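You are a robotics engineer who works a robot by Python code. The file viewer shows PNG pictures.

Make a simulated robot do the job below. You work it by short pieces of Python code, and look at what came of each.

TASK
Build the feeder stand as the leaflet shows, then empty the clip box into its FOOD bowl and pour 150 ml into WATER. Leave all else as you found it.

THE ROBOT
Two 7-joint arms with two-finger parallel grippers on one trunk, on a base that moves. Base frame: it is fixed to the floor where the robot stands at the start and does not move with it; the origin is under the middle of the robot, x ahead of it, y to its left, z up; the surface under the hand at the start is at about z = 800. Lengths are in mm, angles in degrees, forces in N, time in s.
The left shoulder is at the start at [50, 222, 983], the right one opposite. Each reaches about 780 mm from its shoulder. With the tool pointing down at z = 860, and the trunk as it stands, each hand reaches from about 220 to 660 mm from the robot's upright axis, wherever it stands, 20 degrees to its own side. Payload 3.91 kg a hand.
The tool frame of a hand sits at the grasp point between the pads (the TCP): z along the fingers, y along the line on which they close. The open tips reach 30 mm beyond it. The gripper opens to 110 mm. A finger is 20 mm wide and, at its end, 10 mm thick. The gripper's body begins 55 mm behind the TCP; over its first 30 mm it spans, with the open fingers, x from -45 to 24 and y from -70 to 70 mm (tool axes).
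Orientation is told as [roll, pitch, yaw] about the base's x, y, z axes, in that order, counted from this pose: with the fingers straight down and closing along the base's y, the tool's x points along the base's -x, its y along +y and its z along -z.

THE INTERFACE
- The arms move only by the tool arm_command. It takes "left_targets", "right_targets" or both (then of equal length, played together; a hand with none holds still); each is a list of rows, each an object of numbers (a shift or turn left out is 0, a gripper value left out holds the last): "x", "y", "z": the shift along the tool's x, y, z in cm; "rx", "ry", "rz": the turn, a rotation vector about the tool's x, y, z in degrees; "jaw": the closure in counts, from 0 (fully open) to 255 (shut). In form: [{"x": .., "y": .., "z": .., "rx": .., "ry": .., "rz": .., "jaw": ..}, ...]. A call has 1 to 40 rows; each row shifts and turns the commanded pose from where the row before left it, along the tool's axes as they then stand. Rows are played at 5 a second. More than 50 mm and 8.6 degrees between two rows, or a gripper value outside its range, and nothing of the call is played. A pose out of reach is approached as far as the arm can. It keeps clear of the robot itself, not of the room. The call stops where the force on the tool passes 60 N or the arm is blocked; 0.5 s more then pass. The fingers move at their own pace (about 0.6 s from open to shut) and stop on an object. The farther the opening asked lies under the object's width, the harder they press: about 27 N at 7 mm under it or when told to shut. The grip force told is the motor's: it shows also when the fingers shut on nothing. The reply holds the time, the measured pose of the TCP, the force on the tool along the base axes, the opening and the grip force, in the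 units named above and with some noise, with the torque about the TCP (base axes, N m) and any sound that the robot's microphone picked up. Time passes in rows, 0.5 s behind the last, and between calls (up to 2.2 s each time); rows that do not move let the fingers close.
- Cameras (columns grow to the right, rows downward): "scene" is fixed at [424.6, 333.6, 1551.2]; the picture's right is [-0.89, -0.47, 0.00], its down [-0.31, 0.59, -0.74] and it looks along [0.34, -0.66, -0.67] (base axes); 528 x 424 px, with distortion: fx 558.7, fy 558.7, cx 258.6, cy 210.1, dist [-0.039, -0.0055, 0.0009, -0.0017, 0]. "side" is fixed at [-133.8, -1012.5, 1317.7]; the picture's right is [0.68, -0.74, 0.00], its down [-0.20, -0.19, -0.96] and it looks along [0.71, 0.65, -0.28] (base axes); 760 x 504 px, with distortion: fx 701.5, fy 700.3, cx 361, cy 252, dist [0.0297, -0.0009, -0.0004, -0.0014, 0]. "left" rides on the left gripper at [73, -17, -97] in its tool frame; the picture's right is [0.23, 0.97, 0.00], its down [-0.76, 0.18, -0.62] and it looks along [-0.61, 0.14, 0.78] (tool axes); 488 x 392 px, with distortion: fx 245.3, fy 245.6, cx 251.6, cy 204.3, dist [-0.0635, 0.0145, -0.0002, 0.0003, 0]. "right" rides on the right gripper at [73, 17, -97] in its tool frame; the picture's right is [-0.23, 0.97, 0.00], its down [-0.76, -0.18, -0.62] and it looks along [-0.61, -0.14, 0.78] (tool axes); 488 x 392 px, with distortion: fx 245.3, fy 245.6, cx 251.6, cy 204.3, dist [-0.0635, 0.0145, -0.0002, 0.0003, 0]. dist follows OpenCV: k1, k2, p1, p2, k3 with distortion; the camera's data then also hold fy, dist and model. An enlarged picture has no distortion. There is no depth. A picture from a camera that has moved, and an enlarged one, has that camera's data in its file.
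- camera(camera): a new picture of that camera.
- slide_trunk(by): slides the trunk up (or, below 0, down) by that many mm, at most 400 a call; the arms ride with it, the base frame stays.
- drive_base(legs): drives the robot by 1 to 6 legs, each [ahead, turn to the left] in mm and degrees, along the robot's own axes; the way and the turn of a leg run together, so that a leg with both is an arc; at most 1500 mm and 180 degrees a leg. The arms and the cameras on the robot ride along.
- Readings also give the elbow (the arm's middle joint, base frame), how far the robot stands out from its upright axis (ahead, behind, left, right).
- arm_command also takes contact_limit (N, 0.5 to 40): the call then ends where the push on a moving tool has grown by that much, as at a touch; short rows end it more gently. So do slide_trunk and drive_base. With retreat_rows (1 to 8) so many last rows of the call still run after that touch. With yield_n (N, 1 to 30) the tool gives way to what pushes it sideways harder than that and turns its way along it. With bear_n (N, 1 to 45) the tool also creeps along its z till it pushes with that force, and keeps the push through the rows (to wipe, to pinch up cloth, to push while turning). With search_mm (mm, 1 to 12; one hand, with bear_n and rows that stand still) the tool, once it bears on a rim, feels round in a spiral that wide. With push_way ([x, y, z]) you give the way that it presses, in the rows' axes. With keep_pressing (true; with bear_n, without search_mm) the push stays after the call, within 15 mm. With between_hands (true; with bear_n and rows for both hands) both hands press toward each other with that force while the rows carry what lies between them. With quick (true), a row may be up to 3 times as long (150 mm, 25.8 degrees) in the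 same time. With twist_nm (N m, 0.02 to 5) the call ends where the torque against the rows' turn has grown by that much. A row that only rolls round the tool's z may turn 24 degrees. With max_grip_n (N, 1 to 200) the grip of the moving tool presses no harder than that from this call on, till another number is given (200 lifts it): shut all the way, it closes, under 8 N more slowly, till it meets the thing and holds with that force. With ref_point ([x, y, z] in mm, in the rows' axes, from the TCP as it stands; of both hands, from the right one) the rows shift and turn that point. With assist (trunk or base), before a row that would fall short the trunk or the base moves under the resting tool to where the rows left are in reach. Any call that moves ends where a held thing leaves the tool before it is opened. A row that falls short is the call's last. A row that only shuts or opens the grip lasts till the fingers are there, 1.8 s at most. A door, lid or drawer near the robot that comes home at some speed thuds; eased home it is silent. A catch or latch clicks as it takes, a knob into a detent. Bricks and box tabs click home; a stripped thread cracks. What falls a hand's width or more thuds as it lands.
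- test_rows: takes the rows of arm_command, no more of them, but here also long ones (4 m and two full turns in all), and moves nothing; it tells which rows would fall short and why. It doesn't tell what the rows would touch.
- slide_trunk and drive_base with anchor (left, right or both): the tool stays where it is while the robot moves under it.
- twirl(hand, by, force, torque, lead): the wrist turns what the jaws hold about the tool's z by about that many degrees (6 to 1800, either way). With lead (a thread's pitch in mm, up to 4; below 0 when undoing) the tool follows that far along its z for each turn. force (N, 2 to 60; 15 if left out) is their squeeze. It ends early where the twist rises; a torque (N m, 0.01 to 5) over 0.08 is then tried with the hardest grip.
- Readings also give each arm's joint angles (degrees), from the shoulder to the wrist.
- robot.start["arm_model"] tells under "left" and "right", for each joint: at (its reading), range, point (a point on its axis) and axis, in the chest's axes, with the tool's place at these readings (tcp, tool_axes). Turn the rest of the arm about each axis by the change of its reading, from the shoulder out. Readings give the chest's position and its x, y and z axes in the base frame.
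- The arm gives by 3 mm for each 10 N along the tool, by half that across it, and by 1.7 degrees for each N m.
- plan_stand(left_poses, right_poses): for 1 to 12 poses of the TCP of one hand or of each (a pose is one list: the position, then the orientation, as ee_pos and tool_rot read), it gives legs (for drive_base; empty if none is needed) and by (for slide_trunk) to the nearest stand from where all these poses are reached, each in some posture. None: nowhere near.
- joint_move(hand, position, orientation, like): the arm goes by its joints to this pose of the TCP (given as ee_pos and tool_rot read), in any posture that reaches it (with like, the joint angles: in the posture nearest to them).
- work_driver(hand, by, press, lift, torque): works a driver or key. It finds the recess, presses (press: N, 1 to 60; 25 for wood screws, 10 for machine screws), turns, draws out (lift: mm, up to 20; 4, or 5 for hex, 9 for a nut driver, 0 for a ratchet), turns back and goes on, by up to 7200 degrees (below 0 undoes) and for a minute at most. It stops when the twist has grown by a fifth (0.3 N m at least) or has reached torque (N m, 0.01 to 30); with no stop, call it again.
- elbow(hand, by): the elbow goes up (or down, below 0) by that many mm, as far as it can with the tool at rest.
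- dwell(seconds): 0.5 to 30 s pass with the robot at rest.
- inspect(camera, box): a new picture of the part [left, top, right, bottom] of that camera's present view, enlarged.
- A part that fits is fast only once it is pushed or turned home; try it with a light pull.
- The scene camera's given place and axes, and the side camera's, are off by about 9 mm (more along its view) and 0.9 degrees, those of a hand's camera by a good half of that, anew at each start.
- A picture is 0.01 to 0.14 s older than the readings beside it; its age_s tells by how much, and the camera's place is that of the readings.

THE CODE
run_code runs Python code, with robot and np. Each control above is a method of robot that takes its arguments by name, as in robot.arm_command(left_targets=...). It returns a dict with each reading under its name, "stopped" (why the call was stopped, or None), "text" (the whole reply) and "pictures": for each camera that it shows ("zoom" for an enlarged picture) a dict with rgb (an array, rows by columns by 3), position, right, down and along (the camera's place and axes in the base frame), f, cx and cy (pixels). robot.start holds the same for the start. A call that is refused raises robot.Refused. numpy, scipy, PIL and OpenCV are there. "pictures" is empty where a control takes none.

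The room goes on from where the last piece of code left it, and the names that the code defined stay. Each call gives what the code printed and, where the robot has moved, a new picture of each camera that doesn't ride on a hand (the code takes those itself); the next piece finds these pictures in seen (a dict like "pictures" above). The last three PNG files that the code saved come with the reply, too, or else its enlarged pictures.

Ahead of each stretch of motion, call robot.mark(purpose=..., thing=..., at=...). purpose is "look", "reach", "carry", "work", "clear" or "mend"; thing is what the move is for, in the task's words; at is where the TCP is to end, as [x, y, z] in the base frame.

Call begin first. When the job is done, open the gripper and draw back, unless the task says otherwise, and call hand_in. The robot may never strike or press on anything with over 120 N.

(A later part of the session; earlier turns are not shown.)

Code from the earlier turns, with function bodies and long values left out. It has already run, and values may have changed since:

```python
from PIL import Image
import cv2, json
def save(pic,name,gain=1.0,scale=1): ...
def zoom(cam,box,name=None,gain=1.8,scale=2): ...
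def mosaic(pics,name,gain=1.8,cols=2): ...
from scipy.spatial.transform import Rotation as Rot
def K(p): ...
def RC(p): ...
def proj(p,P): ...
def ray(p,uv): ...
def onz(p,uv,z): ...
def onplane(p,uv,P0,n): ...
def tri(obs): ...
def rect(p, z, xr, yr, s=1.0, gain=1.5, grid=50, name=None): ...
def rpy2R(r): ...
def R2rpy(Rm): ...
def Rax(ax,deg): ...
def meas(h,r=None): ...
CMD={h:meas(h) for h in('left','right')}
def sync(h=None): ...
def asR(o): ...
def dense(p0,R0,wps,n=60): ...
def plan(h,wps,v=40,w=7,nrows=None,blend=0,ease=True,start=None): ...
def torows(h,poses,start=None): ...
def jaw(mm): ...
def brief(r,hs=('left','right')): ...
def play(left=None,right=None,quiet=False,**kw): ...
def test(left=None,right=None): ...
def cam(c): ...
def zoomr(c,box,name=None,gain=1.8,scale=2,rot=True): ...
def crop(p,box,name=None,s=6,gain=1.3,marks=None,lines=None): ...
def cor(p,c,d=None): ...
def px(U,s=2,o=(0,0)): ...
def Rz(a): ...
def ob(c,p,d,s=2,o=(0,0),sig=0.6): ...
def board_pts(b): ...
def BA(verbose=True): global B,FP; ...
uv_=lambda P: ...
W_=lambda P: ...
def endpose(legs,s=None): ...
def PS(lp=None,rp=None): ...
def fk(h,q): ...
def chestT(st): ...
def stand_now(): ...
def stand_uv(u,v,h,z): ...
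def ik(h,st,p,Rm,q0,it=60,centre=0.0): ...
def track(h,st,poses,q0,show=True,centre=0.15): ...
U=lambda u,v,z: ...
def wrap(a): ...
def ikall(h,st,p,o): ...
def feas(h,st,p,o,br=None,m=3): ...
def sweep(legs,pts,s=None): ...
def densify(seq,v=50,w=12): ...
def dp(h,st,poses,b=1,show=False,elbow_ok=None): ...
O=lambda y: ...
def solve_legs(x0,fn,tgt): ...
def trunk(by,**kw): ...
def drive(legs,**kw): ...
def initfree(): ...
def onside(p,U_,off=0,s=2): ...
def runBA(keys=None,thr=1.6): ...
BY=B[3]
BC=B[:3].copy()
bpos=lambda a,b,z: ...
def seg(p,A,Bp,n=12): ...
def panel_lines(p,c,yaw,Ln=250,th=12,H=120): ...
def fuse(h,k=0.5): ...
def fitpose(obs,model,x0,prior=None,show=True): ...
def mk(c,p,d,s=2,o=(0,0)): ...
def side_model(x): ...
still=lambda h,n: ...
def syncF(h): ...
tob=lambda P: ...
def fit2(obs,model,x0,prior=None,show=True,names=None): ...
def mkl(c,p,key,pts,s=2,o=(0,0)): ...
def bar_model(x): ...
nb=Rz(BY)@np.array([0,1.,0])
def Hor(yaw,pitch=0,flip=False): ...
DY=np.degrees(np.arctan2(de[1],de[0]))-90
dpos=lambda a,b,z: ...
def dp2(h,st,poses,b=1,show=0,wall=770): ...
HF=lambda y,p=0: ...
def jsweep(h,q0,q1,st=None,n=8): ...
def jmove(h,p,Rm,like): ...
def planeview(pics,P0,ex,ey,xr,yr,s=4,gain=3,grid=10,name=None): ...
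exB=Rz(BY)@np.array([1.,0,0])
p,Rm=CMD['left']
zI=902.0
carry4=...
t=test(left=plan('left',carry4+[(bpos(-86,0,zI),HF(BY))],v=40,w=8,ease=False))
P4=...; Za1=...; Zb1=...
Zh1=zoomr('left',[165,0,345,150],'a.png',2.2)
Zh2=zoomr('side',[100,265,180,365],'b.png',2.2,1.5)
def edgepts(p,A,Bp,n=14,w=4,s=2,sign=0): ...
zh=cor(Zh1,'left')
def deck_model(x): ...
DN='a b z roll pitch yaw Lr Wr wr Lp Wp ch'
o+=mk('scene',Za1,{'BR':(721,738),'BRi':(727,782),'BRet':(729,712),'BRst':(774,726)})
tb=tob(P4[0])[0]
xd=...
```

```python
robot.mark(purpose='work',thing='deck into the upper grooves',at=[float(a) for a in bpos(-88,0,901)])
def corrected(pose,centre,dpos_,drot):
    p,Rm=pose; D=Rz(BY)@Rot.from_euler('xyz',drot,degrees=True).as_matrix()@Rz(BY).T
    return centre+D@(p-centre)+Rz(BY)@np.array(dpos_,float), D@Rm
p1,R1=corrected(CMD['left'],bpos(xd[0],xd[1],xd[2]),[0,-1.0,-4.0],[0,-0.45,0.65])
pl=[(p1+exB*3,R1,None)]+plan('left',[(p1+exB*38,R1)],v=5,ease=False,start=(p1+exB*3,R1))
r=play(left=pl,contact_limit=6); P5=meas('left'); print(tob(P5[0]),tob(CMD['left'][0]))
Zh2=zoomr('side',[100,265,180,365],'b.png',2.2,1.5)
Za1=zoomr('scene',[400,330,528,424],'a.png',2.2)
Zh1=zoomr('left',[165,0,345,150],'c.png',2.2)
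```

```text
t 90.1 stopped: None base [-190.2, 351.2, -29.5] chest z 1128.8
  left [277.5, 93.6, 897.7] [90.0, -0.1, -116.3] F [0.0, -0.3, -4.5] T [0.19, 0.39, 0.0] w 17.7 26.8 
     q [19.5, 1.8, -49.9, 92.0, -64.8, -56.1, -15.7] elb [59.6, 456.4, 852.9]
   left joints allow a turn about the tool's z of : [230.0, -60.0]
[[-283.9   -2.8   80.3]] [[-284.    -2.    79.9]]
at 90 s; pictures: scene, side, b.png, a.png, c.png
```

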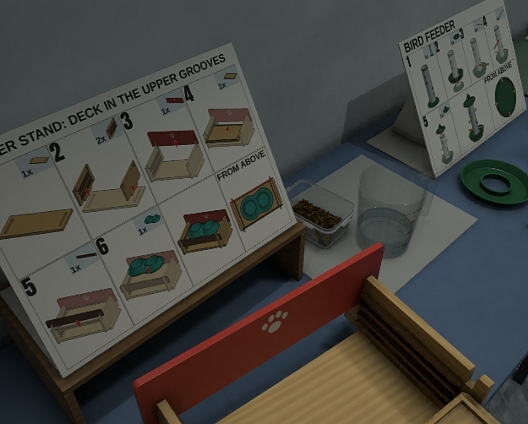

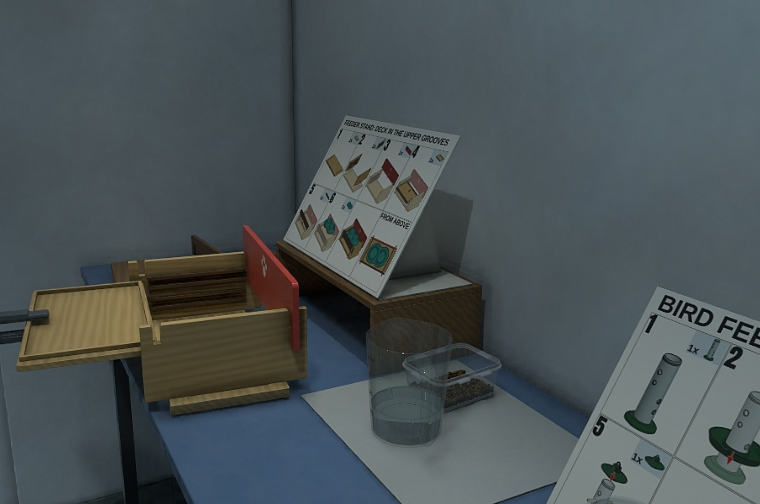

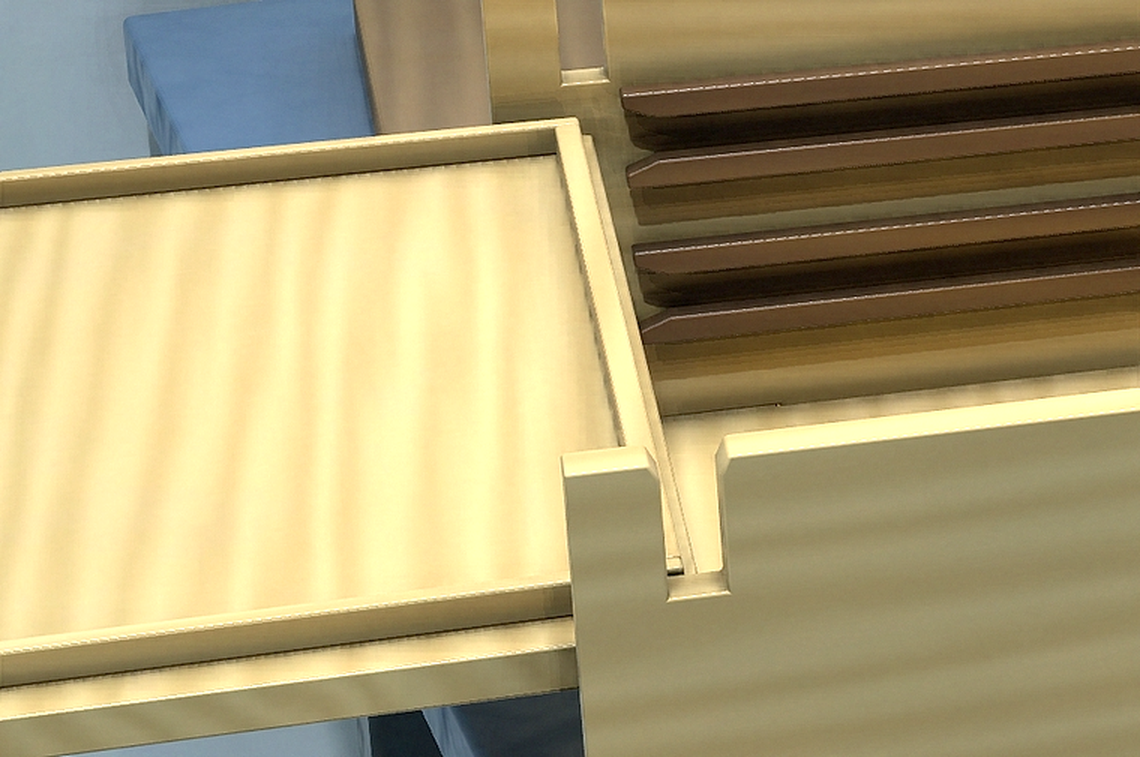

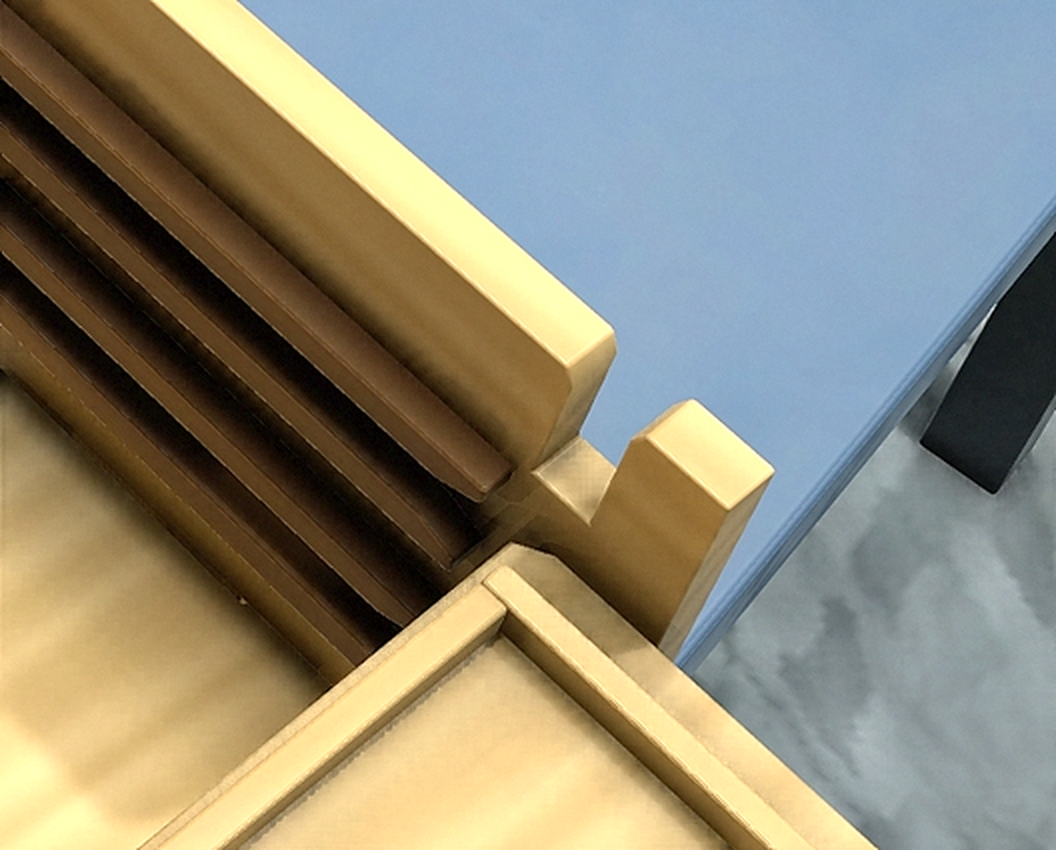

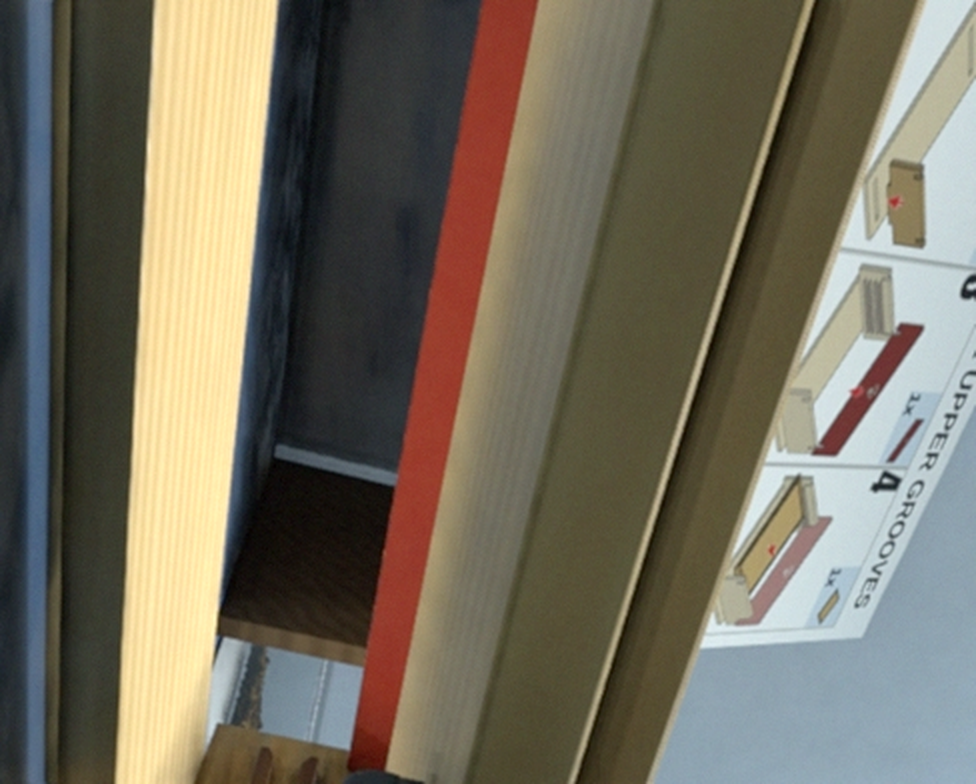

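```python
Zb1=zoomr('side',[0,260,200,400],'a.png',2.2,1.5)
def leftlines(Z,a0,rows):
    zh=cor(Z,'left')
    for nm,a,A,Bp in rows:
        e=edgepts(Z,A,Bp); X=tob(onplane(zh,e,bpos(a,0,0),exB))+[0,0,BC[2]]; print(nm,np.round(X[:,1:],1).tolist(),'roll %.2f'%np.degrees((X[0,2]-X[1,2])/(X[0,1]-X[1,1])))
leftlines(Zh1,0,(('board front',-90,(153,2),(115,782)),('red bottom',97.5,(481,2),(351,760)),('deck back bottom',-101,(537,2),(388,780)),('deck front bottom',-291,(655,2),(470,782))))
o=mk('side',Zh2,{'BL':(577,117),'BLi':(555,127),'BR':(682,560)},1.5)+mkl('side',Zh2,('FRsb','BRsb'),[(55,755),(575,689)],1.5)+mkl('side',Zh2,('FRst','BRst'),[(2,719),(573,645)],1.5)
o+=mk('scene',Za1,{'BR':(504,565),'BRi':(509,609),'BRet':(512,543),'BRst':(555,556)})+mkl('scene',Za1,('FRst','BRst'),[(876,848)])+mkl('scene',Za1,('BRet','BLet'),[(140,848)])
tb=tob(P5[0])[0]
xd=fit2(o,deck_model,[tb[0]+88.2,tb[1],889,0,0.1,0.2,302.35,182.8,5.7,329.7,189.5,4.8],[3,3,5,.3,.3,1,.3,.3,.2,.5,.5,.3],names=DN)
```

```text
board front [[68.4, 818.3], [-80.8, 818.6]] roll -0.12
red bottom [[89.4, 879.0], [-143.3, 879.1]] roll -0.01
deck back bottom [[84.1, 888.3], [-59.2, 888.5]] roll -0.06
deck front bottom [[77.2, 888.2], [27.6, 888.3]] roll -0.08
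a=-195.42±0.38; b=0.09±0.47; z=887.96±0.52; roll=-0.08±0.15; pitch=0.07±0.26; yaw=0.19±0.13; Lr=302.35±0.29; Wr=182.85±0.30; wr=5.67±0.19; Lp=329.65±0.47; Wp=189.36±0.47; ch=4.82±0.26
res [-0.   0.  -0.1 -0.2 -1.5  1.4 -0.8 -0.2  0.7  0.6 -0.2 -0.2 -0.1  0.3 -0.2  0.8 -0.  -1.1 -0.5 -0.4  0.1  1.  -0.2 -0.3 -0.1 -0.   0.   0.2 -0.1 -0.1 -0.3
  0.1]
at 90 s; pictures: a.png
```

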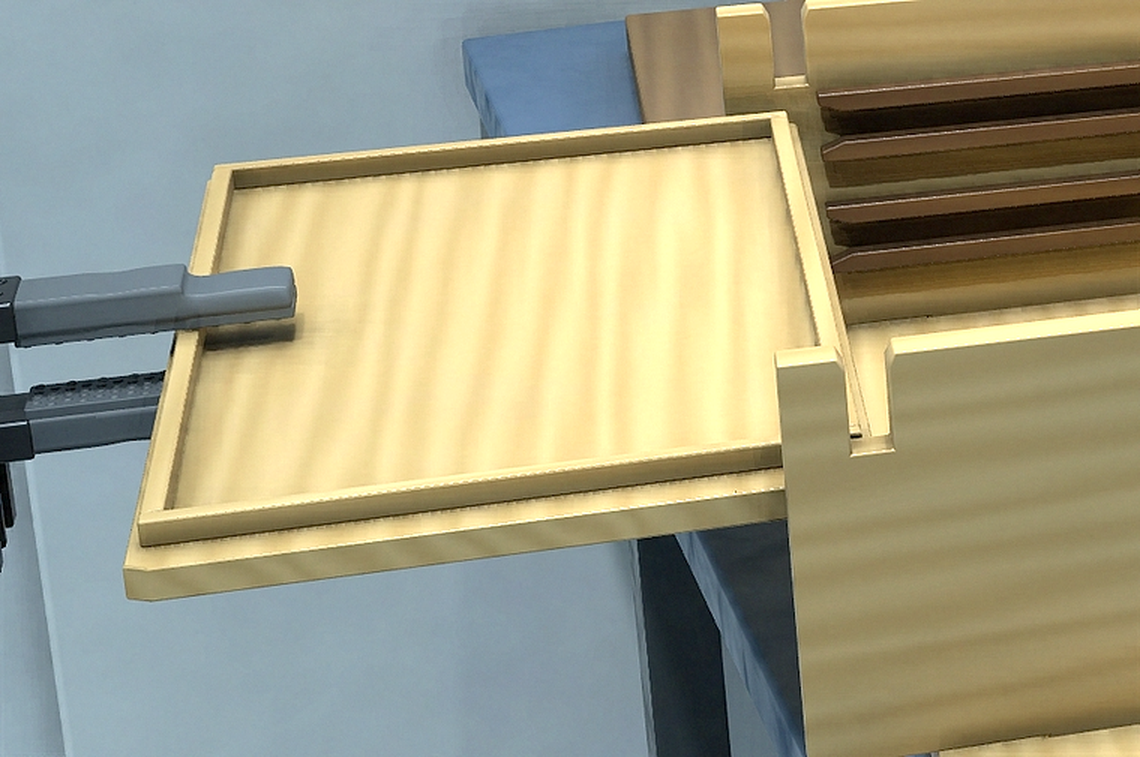

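```python
p1,R1=corrected(CMD['left'],bpos(xd[0]+90,xd[1],xd[2]),[0,0,2.8],[0,0,-0.15])
pl=[(p1+exB*2,R1,None)]+plan('left',[(p1+exB*50,R1)],v=5,ease=False,start=(p1+exB*2,R1))
r=play(left=pl,contact_limit=7); P6=meas('left'); print(tob(P6[0]),tob(CMD['left'][0]),np.array(r['left_force'])@Rz(BY),np.array(r['left_wrist_torque'])@Rz(BY))
Zh2=zoomr('side',[110,265,200,365],'b.png',2.2,1.5)
Za1=zoomr('scene',[390,320,518,424],'a.png',2.2)
```

```text
t 92.8 stopped: None base [-190.2, 351.2, -29.5] chest z 1128.3
  left [323.8, 72.0, 901.5] [90.0, 0.0, -116.4] F [0.5, -0.1, -5.6] T [0.31, 0.47, 0.02] w 17.7 27.1 
     q [27.0, 0.2, -47.8, 82.3, -61.8, -52.2, -13.0] elb [88.4, 437.3, 870.4]
   left joints allow a turn about the tool's z of : [220.0, -70.0]
[[-232.9   -1.2   84.1]] [[-234.    -1.6   82.7]] [ 0.5  0.1 -5.6] [0.1 0.6 0. ]
at 93 s; pictures: scene, side, b.png, a.png
```

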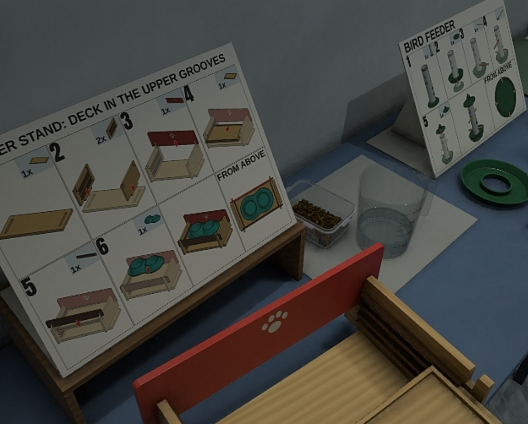

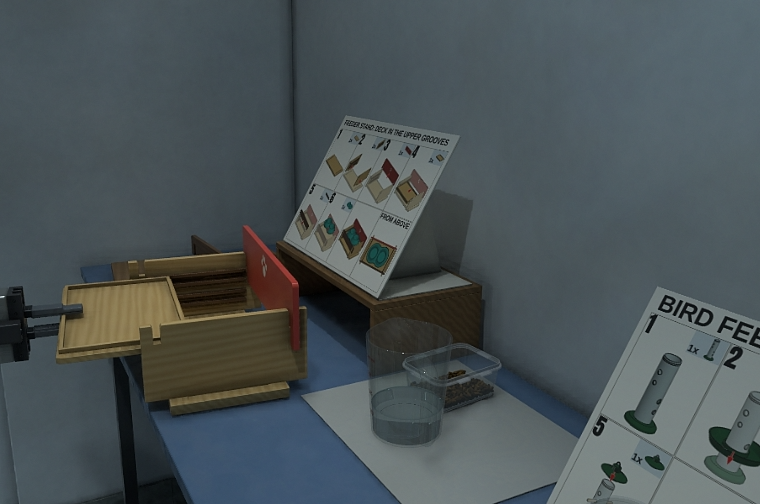

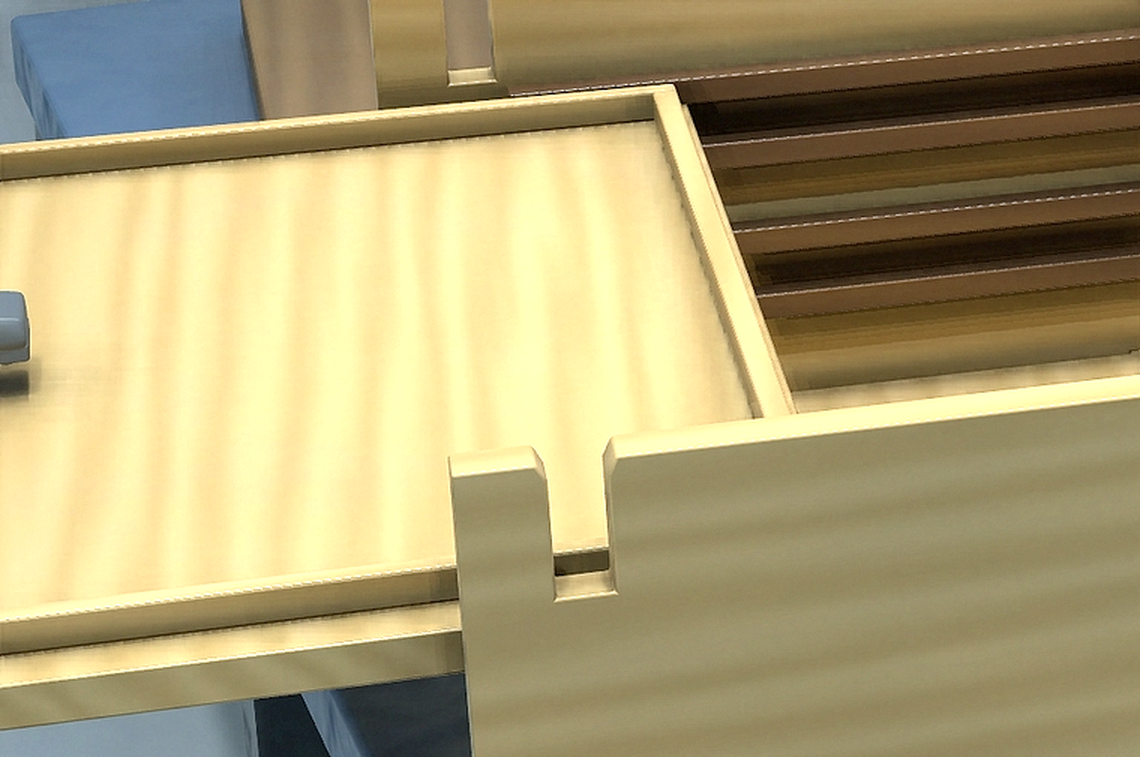

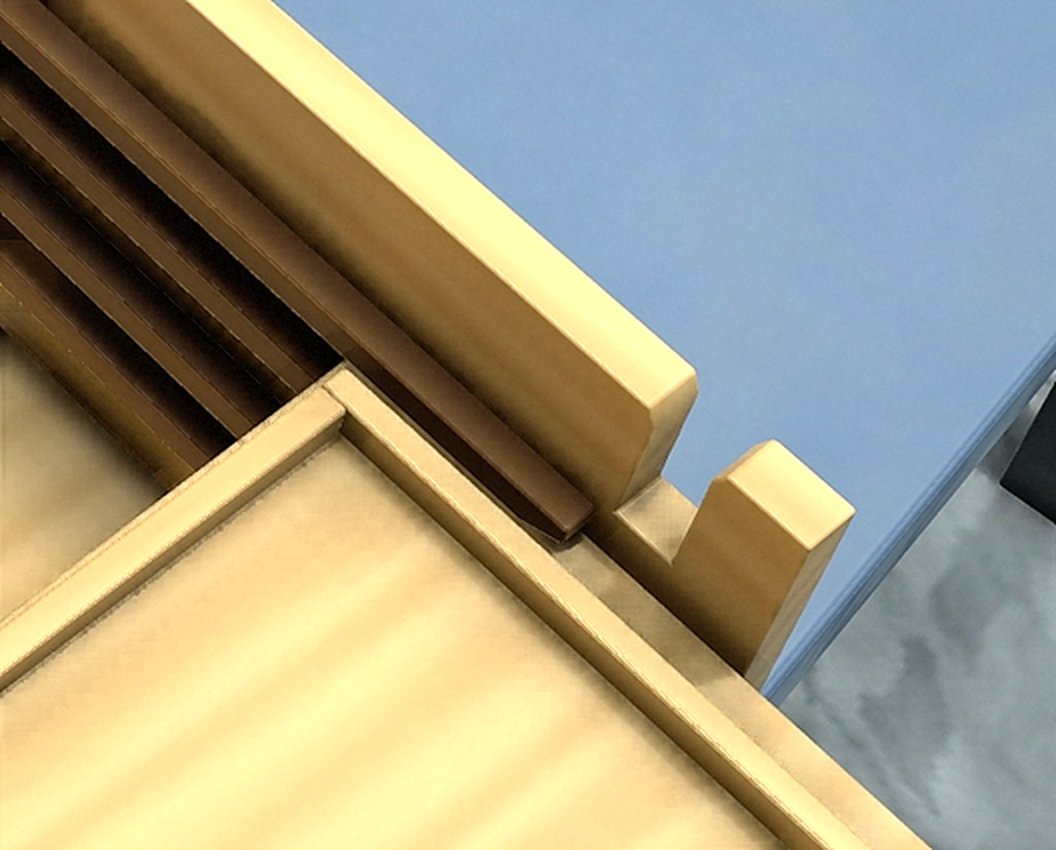

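```python
p,Rm=CMD['left']
pl=plan('left',[(p+exB*20-[0,0,0.9],Rm),(p+exB*152-[0,0,1.2]+nb*0.5,Rm)],v=5,ease=False)
r=play(left=pl,contact_limit=7); P6=meas('left'); print(tob(P6[0]),tob(CMD['left'][0]),np.array(r['left_force'])@Rz(BY),np.array(r['left_wrist_torque'])@Rz(BY))
Zh2=zoomr('side',[100,225,320,425],'b.png',2.0,1.5)
Za1=zoomr('scene',[300,230,510,424],'a.png',2.2)
```

```text
resync left err 1.3 0.1
t 99.7 stopped: stopped in row 31 (left hand): the force on the tool changed by as much as was asked; the commanded pose now lies on the row's line, as far along as the tool got base [-190.2, 351.2, -29.5] chest z 1128.3
  left [457.6, 4.7, 899.6] [90.4, -0.1, -116.3] F [-1.0, 0.8, -4.1] T [0.17, 0.3, -0.01] w 17.7 27.1 
     q [57.9, -14.1, -49.4, 20.7, -76.4, -36.4, 26.0] elb [137.1, 321.3, 988.1]
   left joints allow a turn about the tool's z of : [200.0, -150.0]
   stopped in row 31 (left hand) : the force on the tool changed by as much as was asked; the commanded pose now lies on the row's line, as far along as the tool got
[[-83.1  -0.9  82.2]] [[-83.1  -0.9  82.2]] [-1.3  0.3 -4.1] [ 0.   0.3 -0. ]
at 100 s; pictures: scene, side, b.png, a.png
```

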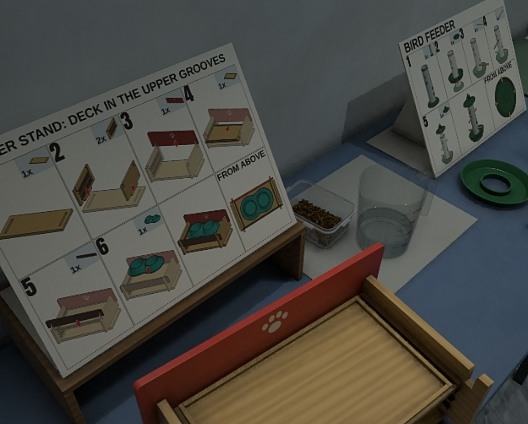

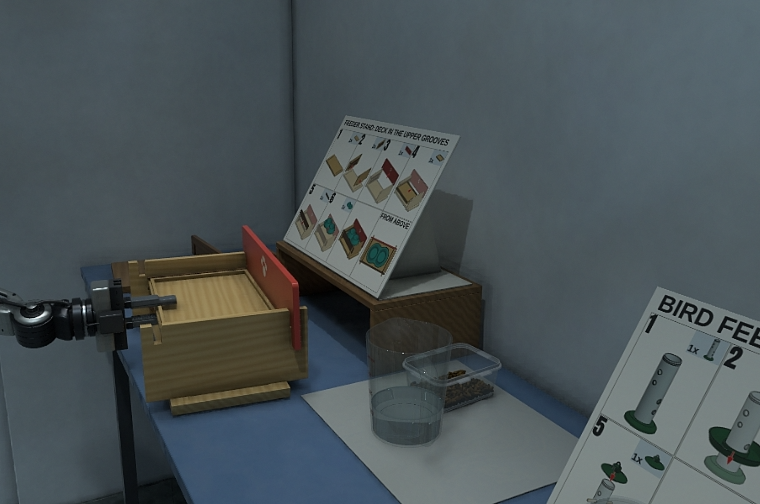

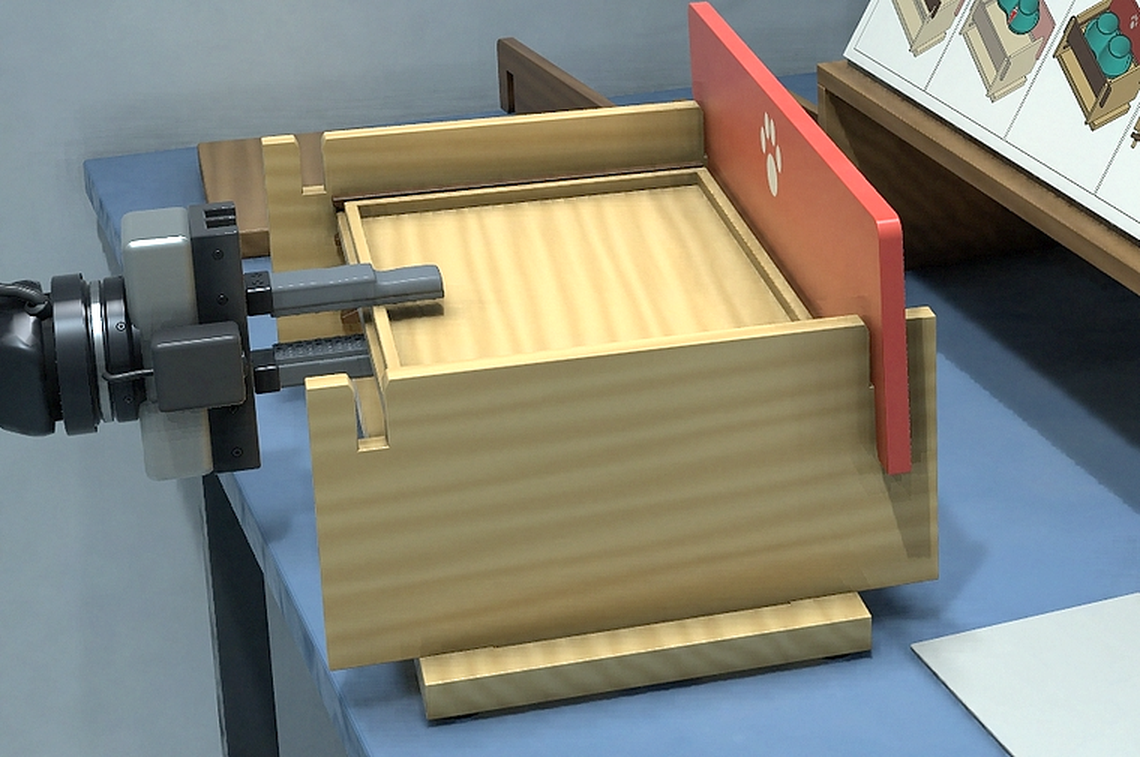

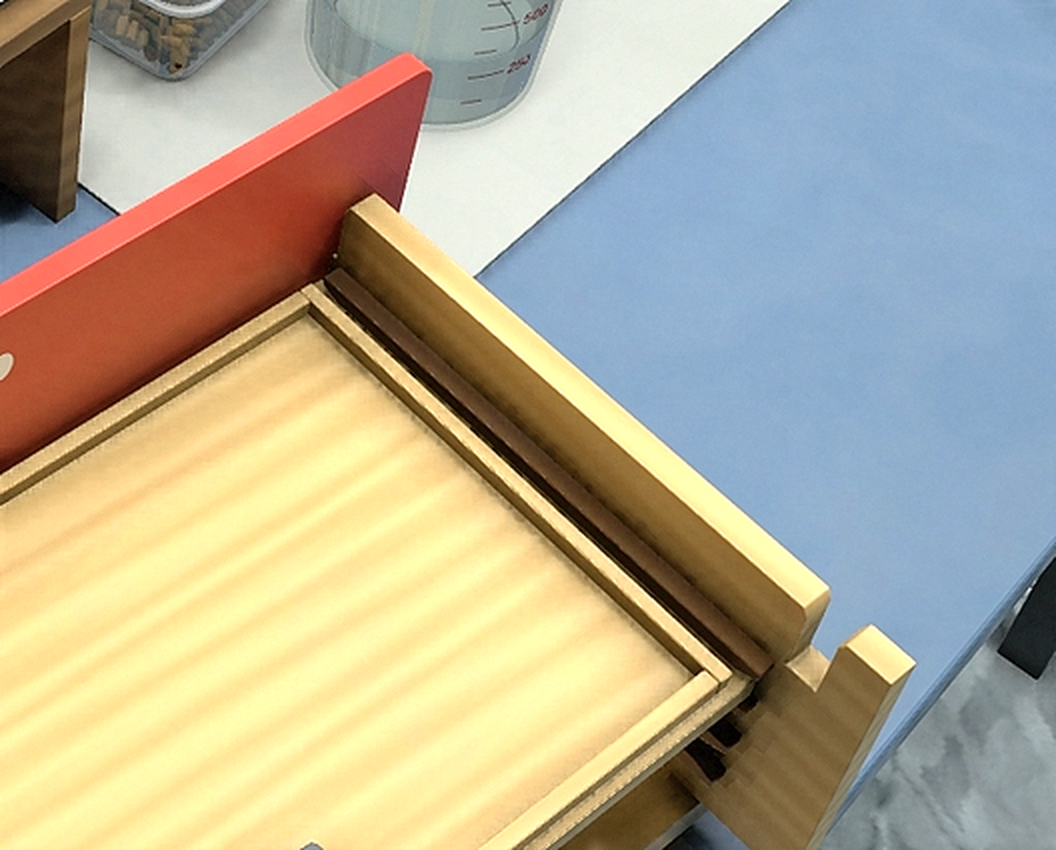

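```python
sync('right'); pR,RR=CMD['right']
lookR=(pR+W_([0,-40,40]),(0,-45,-105))
plr=plan('right',[lookR],v=40,w=8.2); print(len(plr)); t=test(right=plr)
p,Rm=CMD['left']
pll=[(p,Rm,jaw(30))]+plan('left',[(p-exB*45,Rm),(p-exB*110+[0,0,10],Rm)],v=22)
if 'every row' in t['text']:
    robot.mark(purpose='clear',thing='deck',at=[float(a) for a in pll[-1][0]])
    r=play(left=pll); 
    robot.mark(purpose='look',thing='double bowl',at=[float(a) for a in lookR[0]])
    r=play(right=plr)
    R11=cam('right'); Image.fromarray(np.clip(R11['rgb'][::-1,::-1]*1.5,0,255).astype(np.uint8)).resize((1220,980),Image.LANCZOS).save('a.png')
```

```text
12
every row is in reach
t 102.4 stopped: None base [-190.2, 351.2, -29.5] chest z 1128.3
  left [358.4, 55.3, 911.3] [90.4, -0.1, -116.3] F [0.4, 0.0, 0.3] T [-0.02, -0.03, -0.01] w 29.6 0.1 
     q [31.9, -2.1, -44.7, 74.5, -61.6, -47.8, -11.8] elb [100.0, 413.6, 885.4]
   left joints allow a turn about the tool's z of : [220.0, -80.0]
t 105.3 stopped: None base [-190.2, 351.2, -29.5] chest z 1128.6
  right [-125.9, -216.3, 1162.3] [-0.2, -45.2, -104.9] F [-0.7, 0.5, 0.2] T [0.02, -0.01, -0.02] w 110.2 0.1 
     q [9.9, 133.6, 2.9, 121.9, 90.0, -89.7, 104.6] elb [-373.8, -46.0, 1334.9]
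   right joints allow a turn about the tool's z of : [70.0, -270.0]
at 105 s; pictures: scene, side, a.png
```

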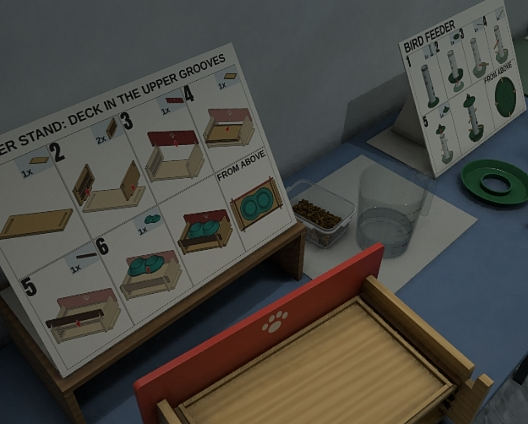

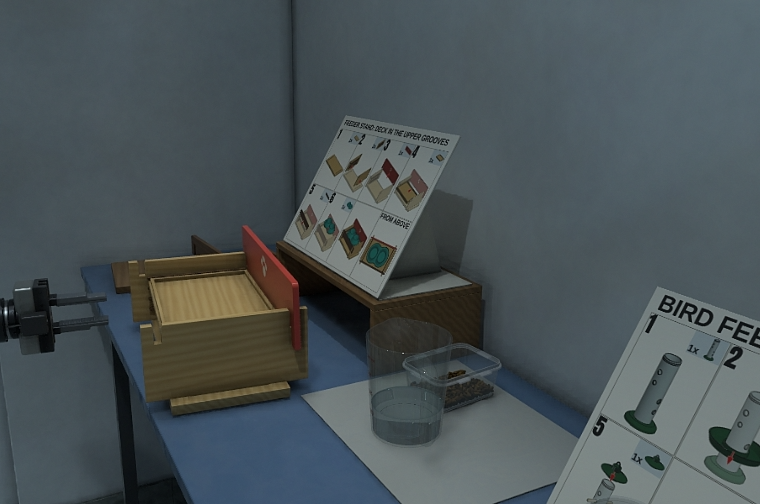

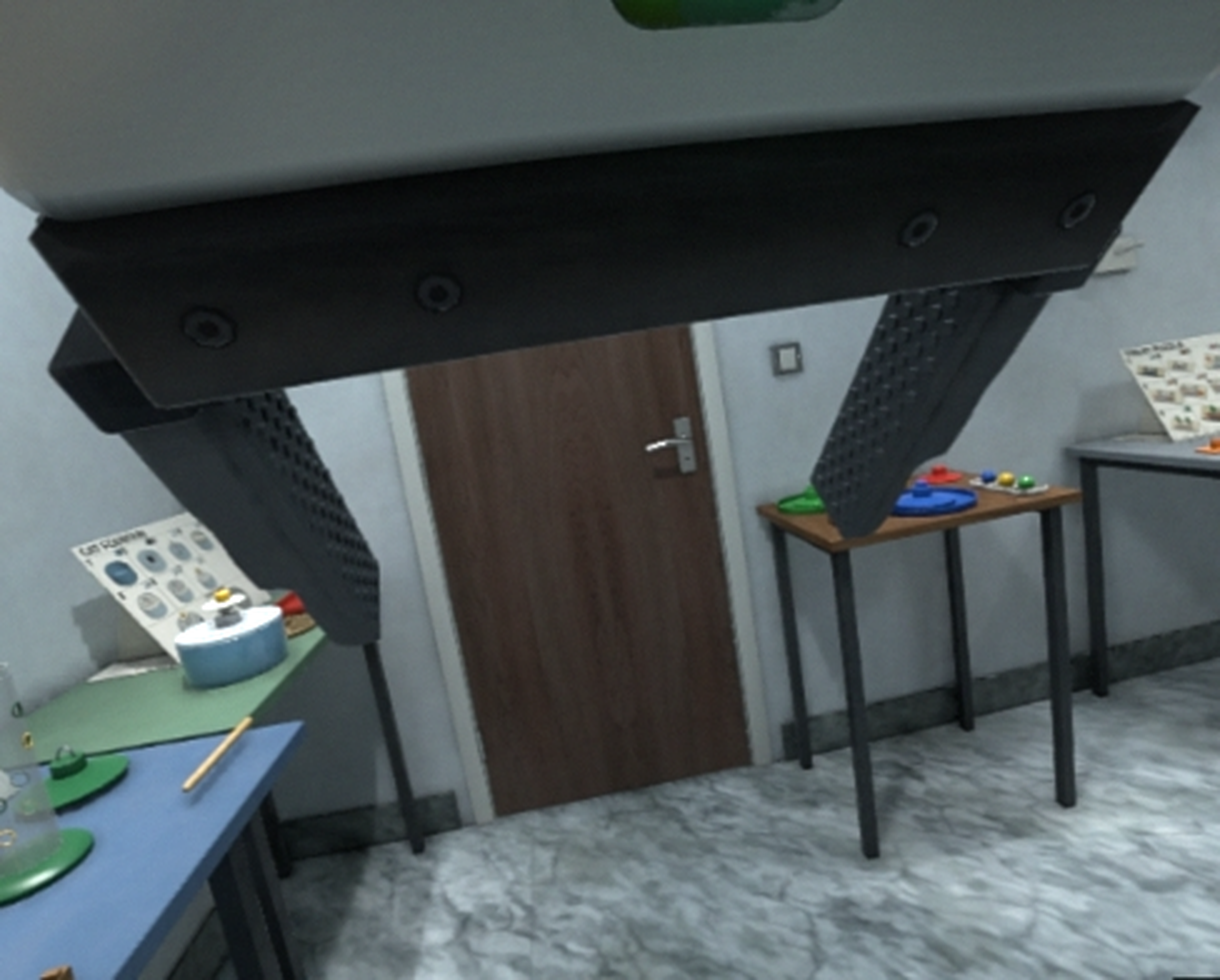

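```python
def zup(c,box,name,gain=1.6,s=2):
    Z=robot.inspect(camera=c,box=box)['pictures']['zoom']; a=np.clip(255*(Z['rgb'][::-1,::-1]/255.*gain)**0.85,0,255).astype(np.uint8)
    Image.fromarray(a).resize((int(a.shape[1]*s),int(a.shape[0]*s)),Image.LANCZOS).save(name); return Z
zup('right',[340,70,488,200],'a.png'); zup('right',[0,150,200,270],'b.png')
print(uv_(onz(cor(R11,'right'),[(488-872/2.5,392-855/2.5),(488-1066/2.5,392-805/2.5),(488-490/2.5,392-820/2.5),(488-1100/2.5,392-695/2.5)],0)))
```

```text
[[ -620.3 -1370.8     0. ]
 [-1134.2 -1372.1     0. ]
 [  331.9 -1798.8     0. ]
 [-1597.1 -1745.5     0. ]]
at 105 s; pictures: a.png, b.png
```

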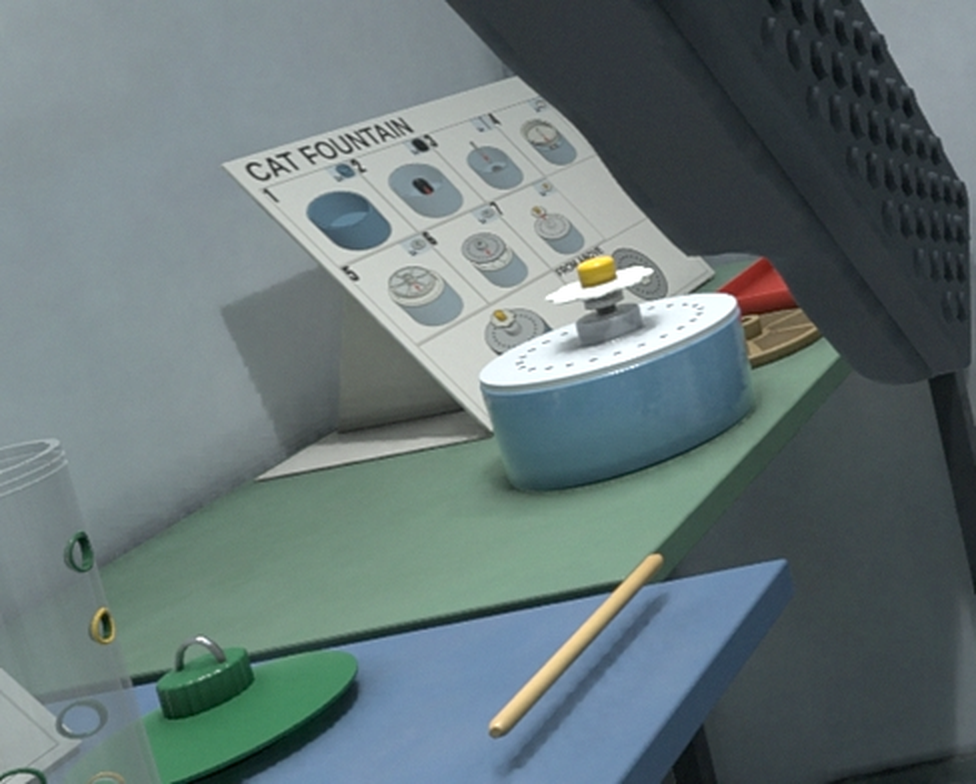

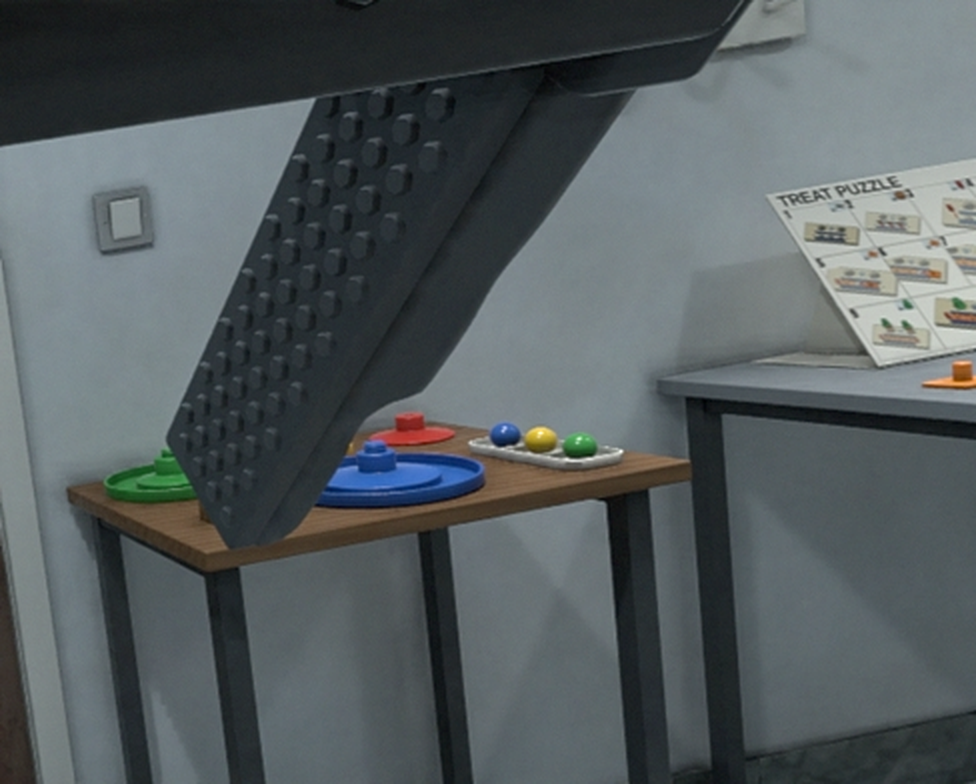

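```python
st=stand_now(); c,Rc=chestT(st)
rp=lambda x,y,z: np.r_[(c+Rc@np.array([x,y,0]))[:2],z]
for pos in [(200,-560,1170),(100,-600,1170),(0,-620,1170)]:
    for yw in (-170,-185):
        print(pos,yw,feas('right',st,rp(*pos),(0,-45,yw),br=[2,3,0,1]))
        test(right=plan('right',[(rp(*pos),(0,-45,yw))],v=40,w=8.2))
```

```text
(200, -560, 1170) -170 q4=102 | b2 psi 45..50 best 45 m5 q7 130 | b3 psi 45..50 best 45 m5 q7 -50 | b0 psi -150..-10 best -120 m26 q7 26 | b1 psi -150..-10 best -110 m22 q7 -150 
every row is in reach
(200, -560, 1170) -185 q4=94 | b2 psi 40..40 best 40 m5 q7 137 | b3 psi 40..40 best 40 m5 q7 -43 | b0 psi -140..0 best -105 m25 q7 48 | b1 psi -140..0 best -105 m25 q7 -132 
every row is in reach
(100, -600, 1170) -170 q4=109 | b2 psi 60..60 best 60 m6 q7 119 | b3 psi 60..60 best 60 m6 q7 -61 | b0 psi -150..-15 best -110 m35 q7 12 | b1 psi -110..-15 best -75 m23 q7 -149 
every row is in reach
(100, -600, 1170) -185 q4=101 | b2 psi 50..50 best 50 m4 q7 128 | b3 psi 50..50 best 50 m4 q7 -52 | b0 psi -150..-10 best -105 m36 q7 32 | b1 psi -150..-10 best -90 m32 q7 -140 
every row is in reach
(0, -620, 1170) -170 q4=112 | b0 psi -150..-15 best -115 m32 q7 -7 | b1 psi -70..-15 best -45 m28 q7 -141 
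every row is in reach
(0, -620, 1170) -185 q4=104 | b0 psi -150..-15 best -105 m40 q7 16 | b1 psi -120..-15 best -60 m37 q7 -134 
every row is in reach
at 105 s; pictures: scene, side
```

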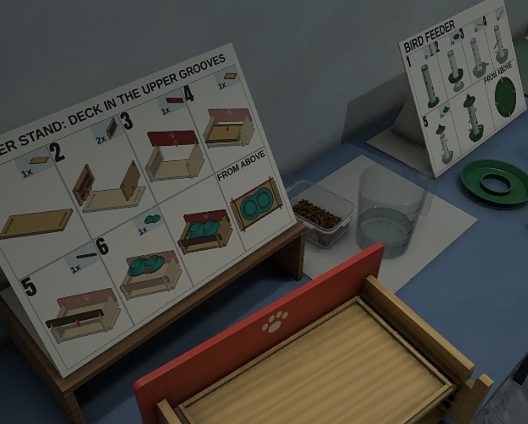

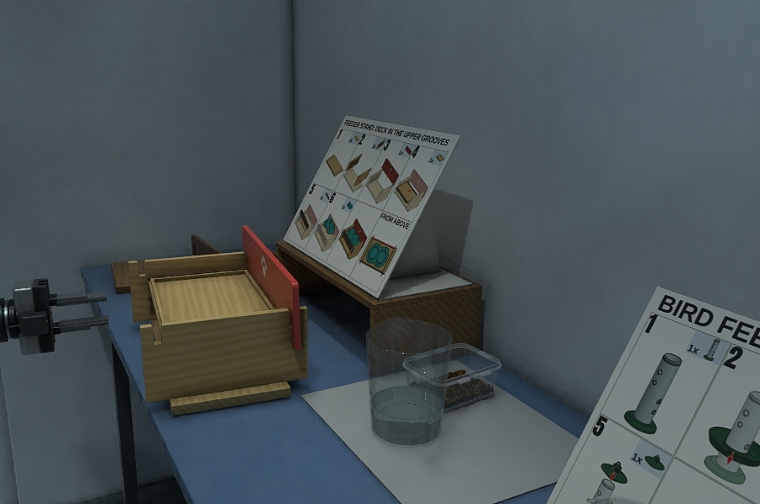

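```python
plr=plan('right',[(rp(150,-580,1170),(0,-45,-188))],v=40,w=8.2); t=test(right=plr)
if 'every row' in t['text']:
    robot.mark(purpose='look',thing='double bowl',at=[float(a) for a in plr[-1][0]])
    r=play(right=plr)
    R12=cam('right'); Image.fromarray(np.clip(R12['rgb'][::-1,::-1]*1.5,0,255).astype(np.uint8)).resize((1220,980),Image.LANCZOS).save('a.png')
```

```text
every row is in reach
t 108.1 stopped: None base [-190.2, 351.2, -29.5] chest z 1128.6
  right [-343.2, -229.5, 1170.5] [-0.2, -44.8, 172.1] F [-0.4, -0.4, 0.0] T [-0.01, 0.0, 0.02] w 110.2 0.1 
     q [16.6, 137.4, -30.4, 96.3, 105.2, -115.4, 136.6] elb [-394.2, -27.4, 1337.8]
   right joints allow a turn about the tool's z of : [40.0, -300.0]
at 108 s; pictures: scene, side, a.png
```

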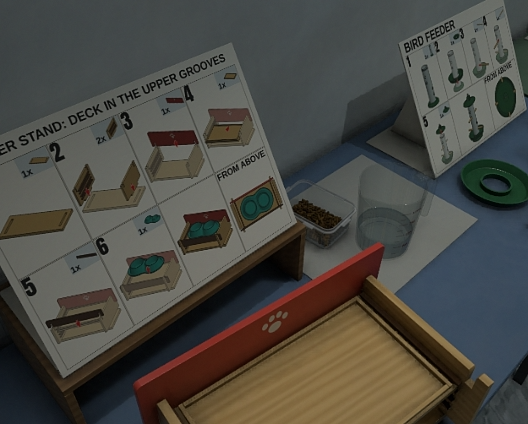

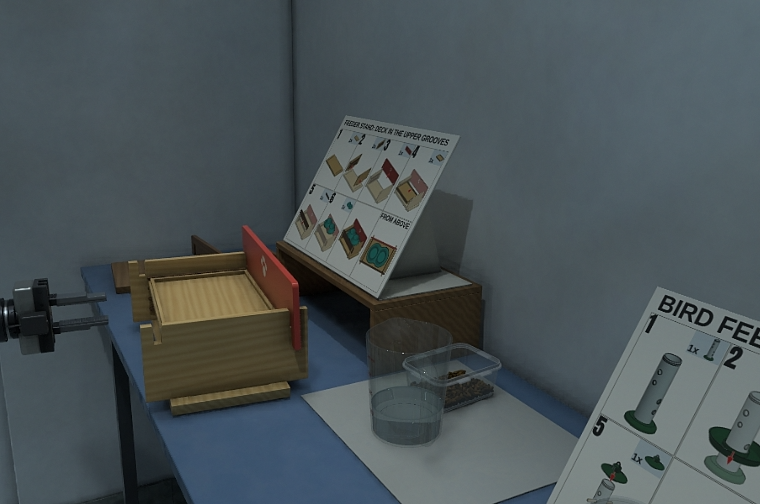

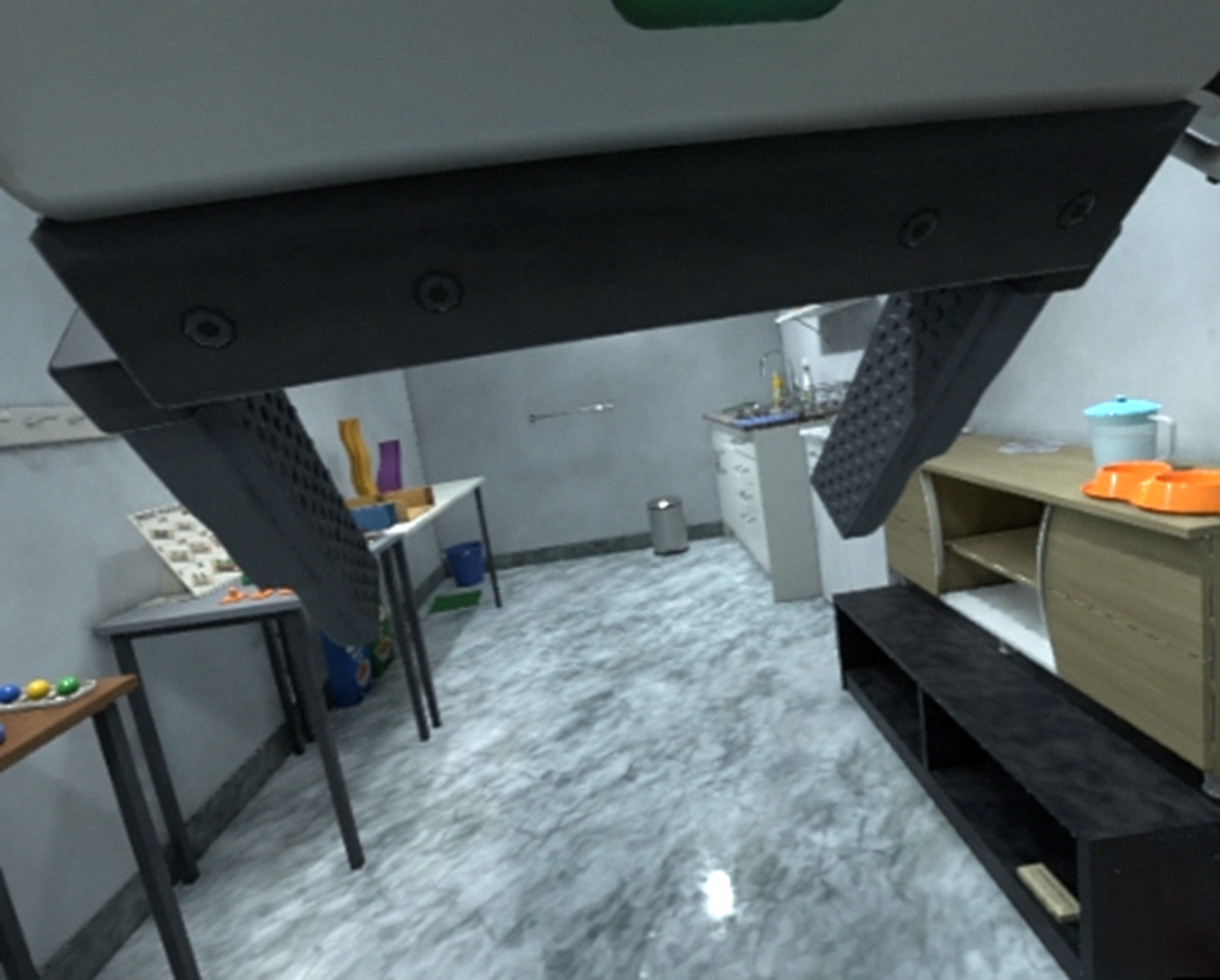

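```python
Zo1=zup('right',[0,170,110,260],'a.png',1.3); zup('right',[130,180,230,280],'b.png'); zup('right',[280,90,400,240],'c.png')
```

```text
at 108 s; pictures: a.png, b.png, c.png
```

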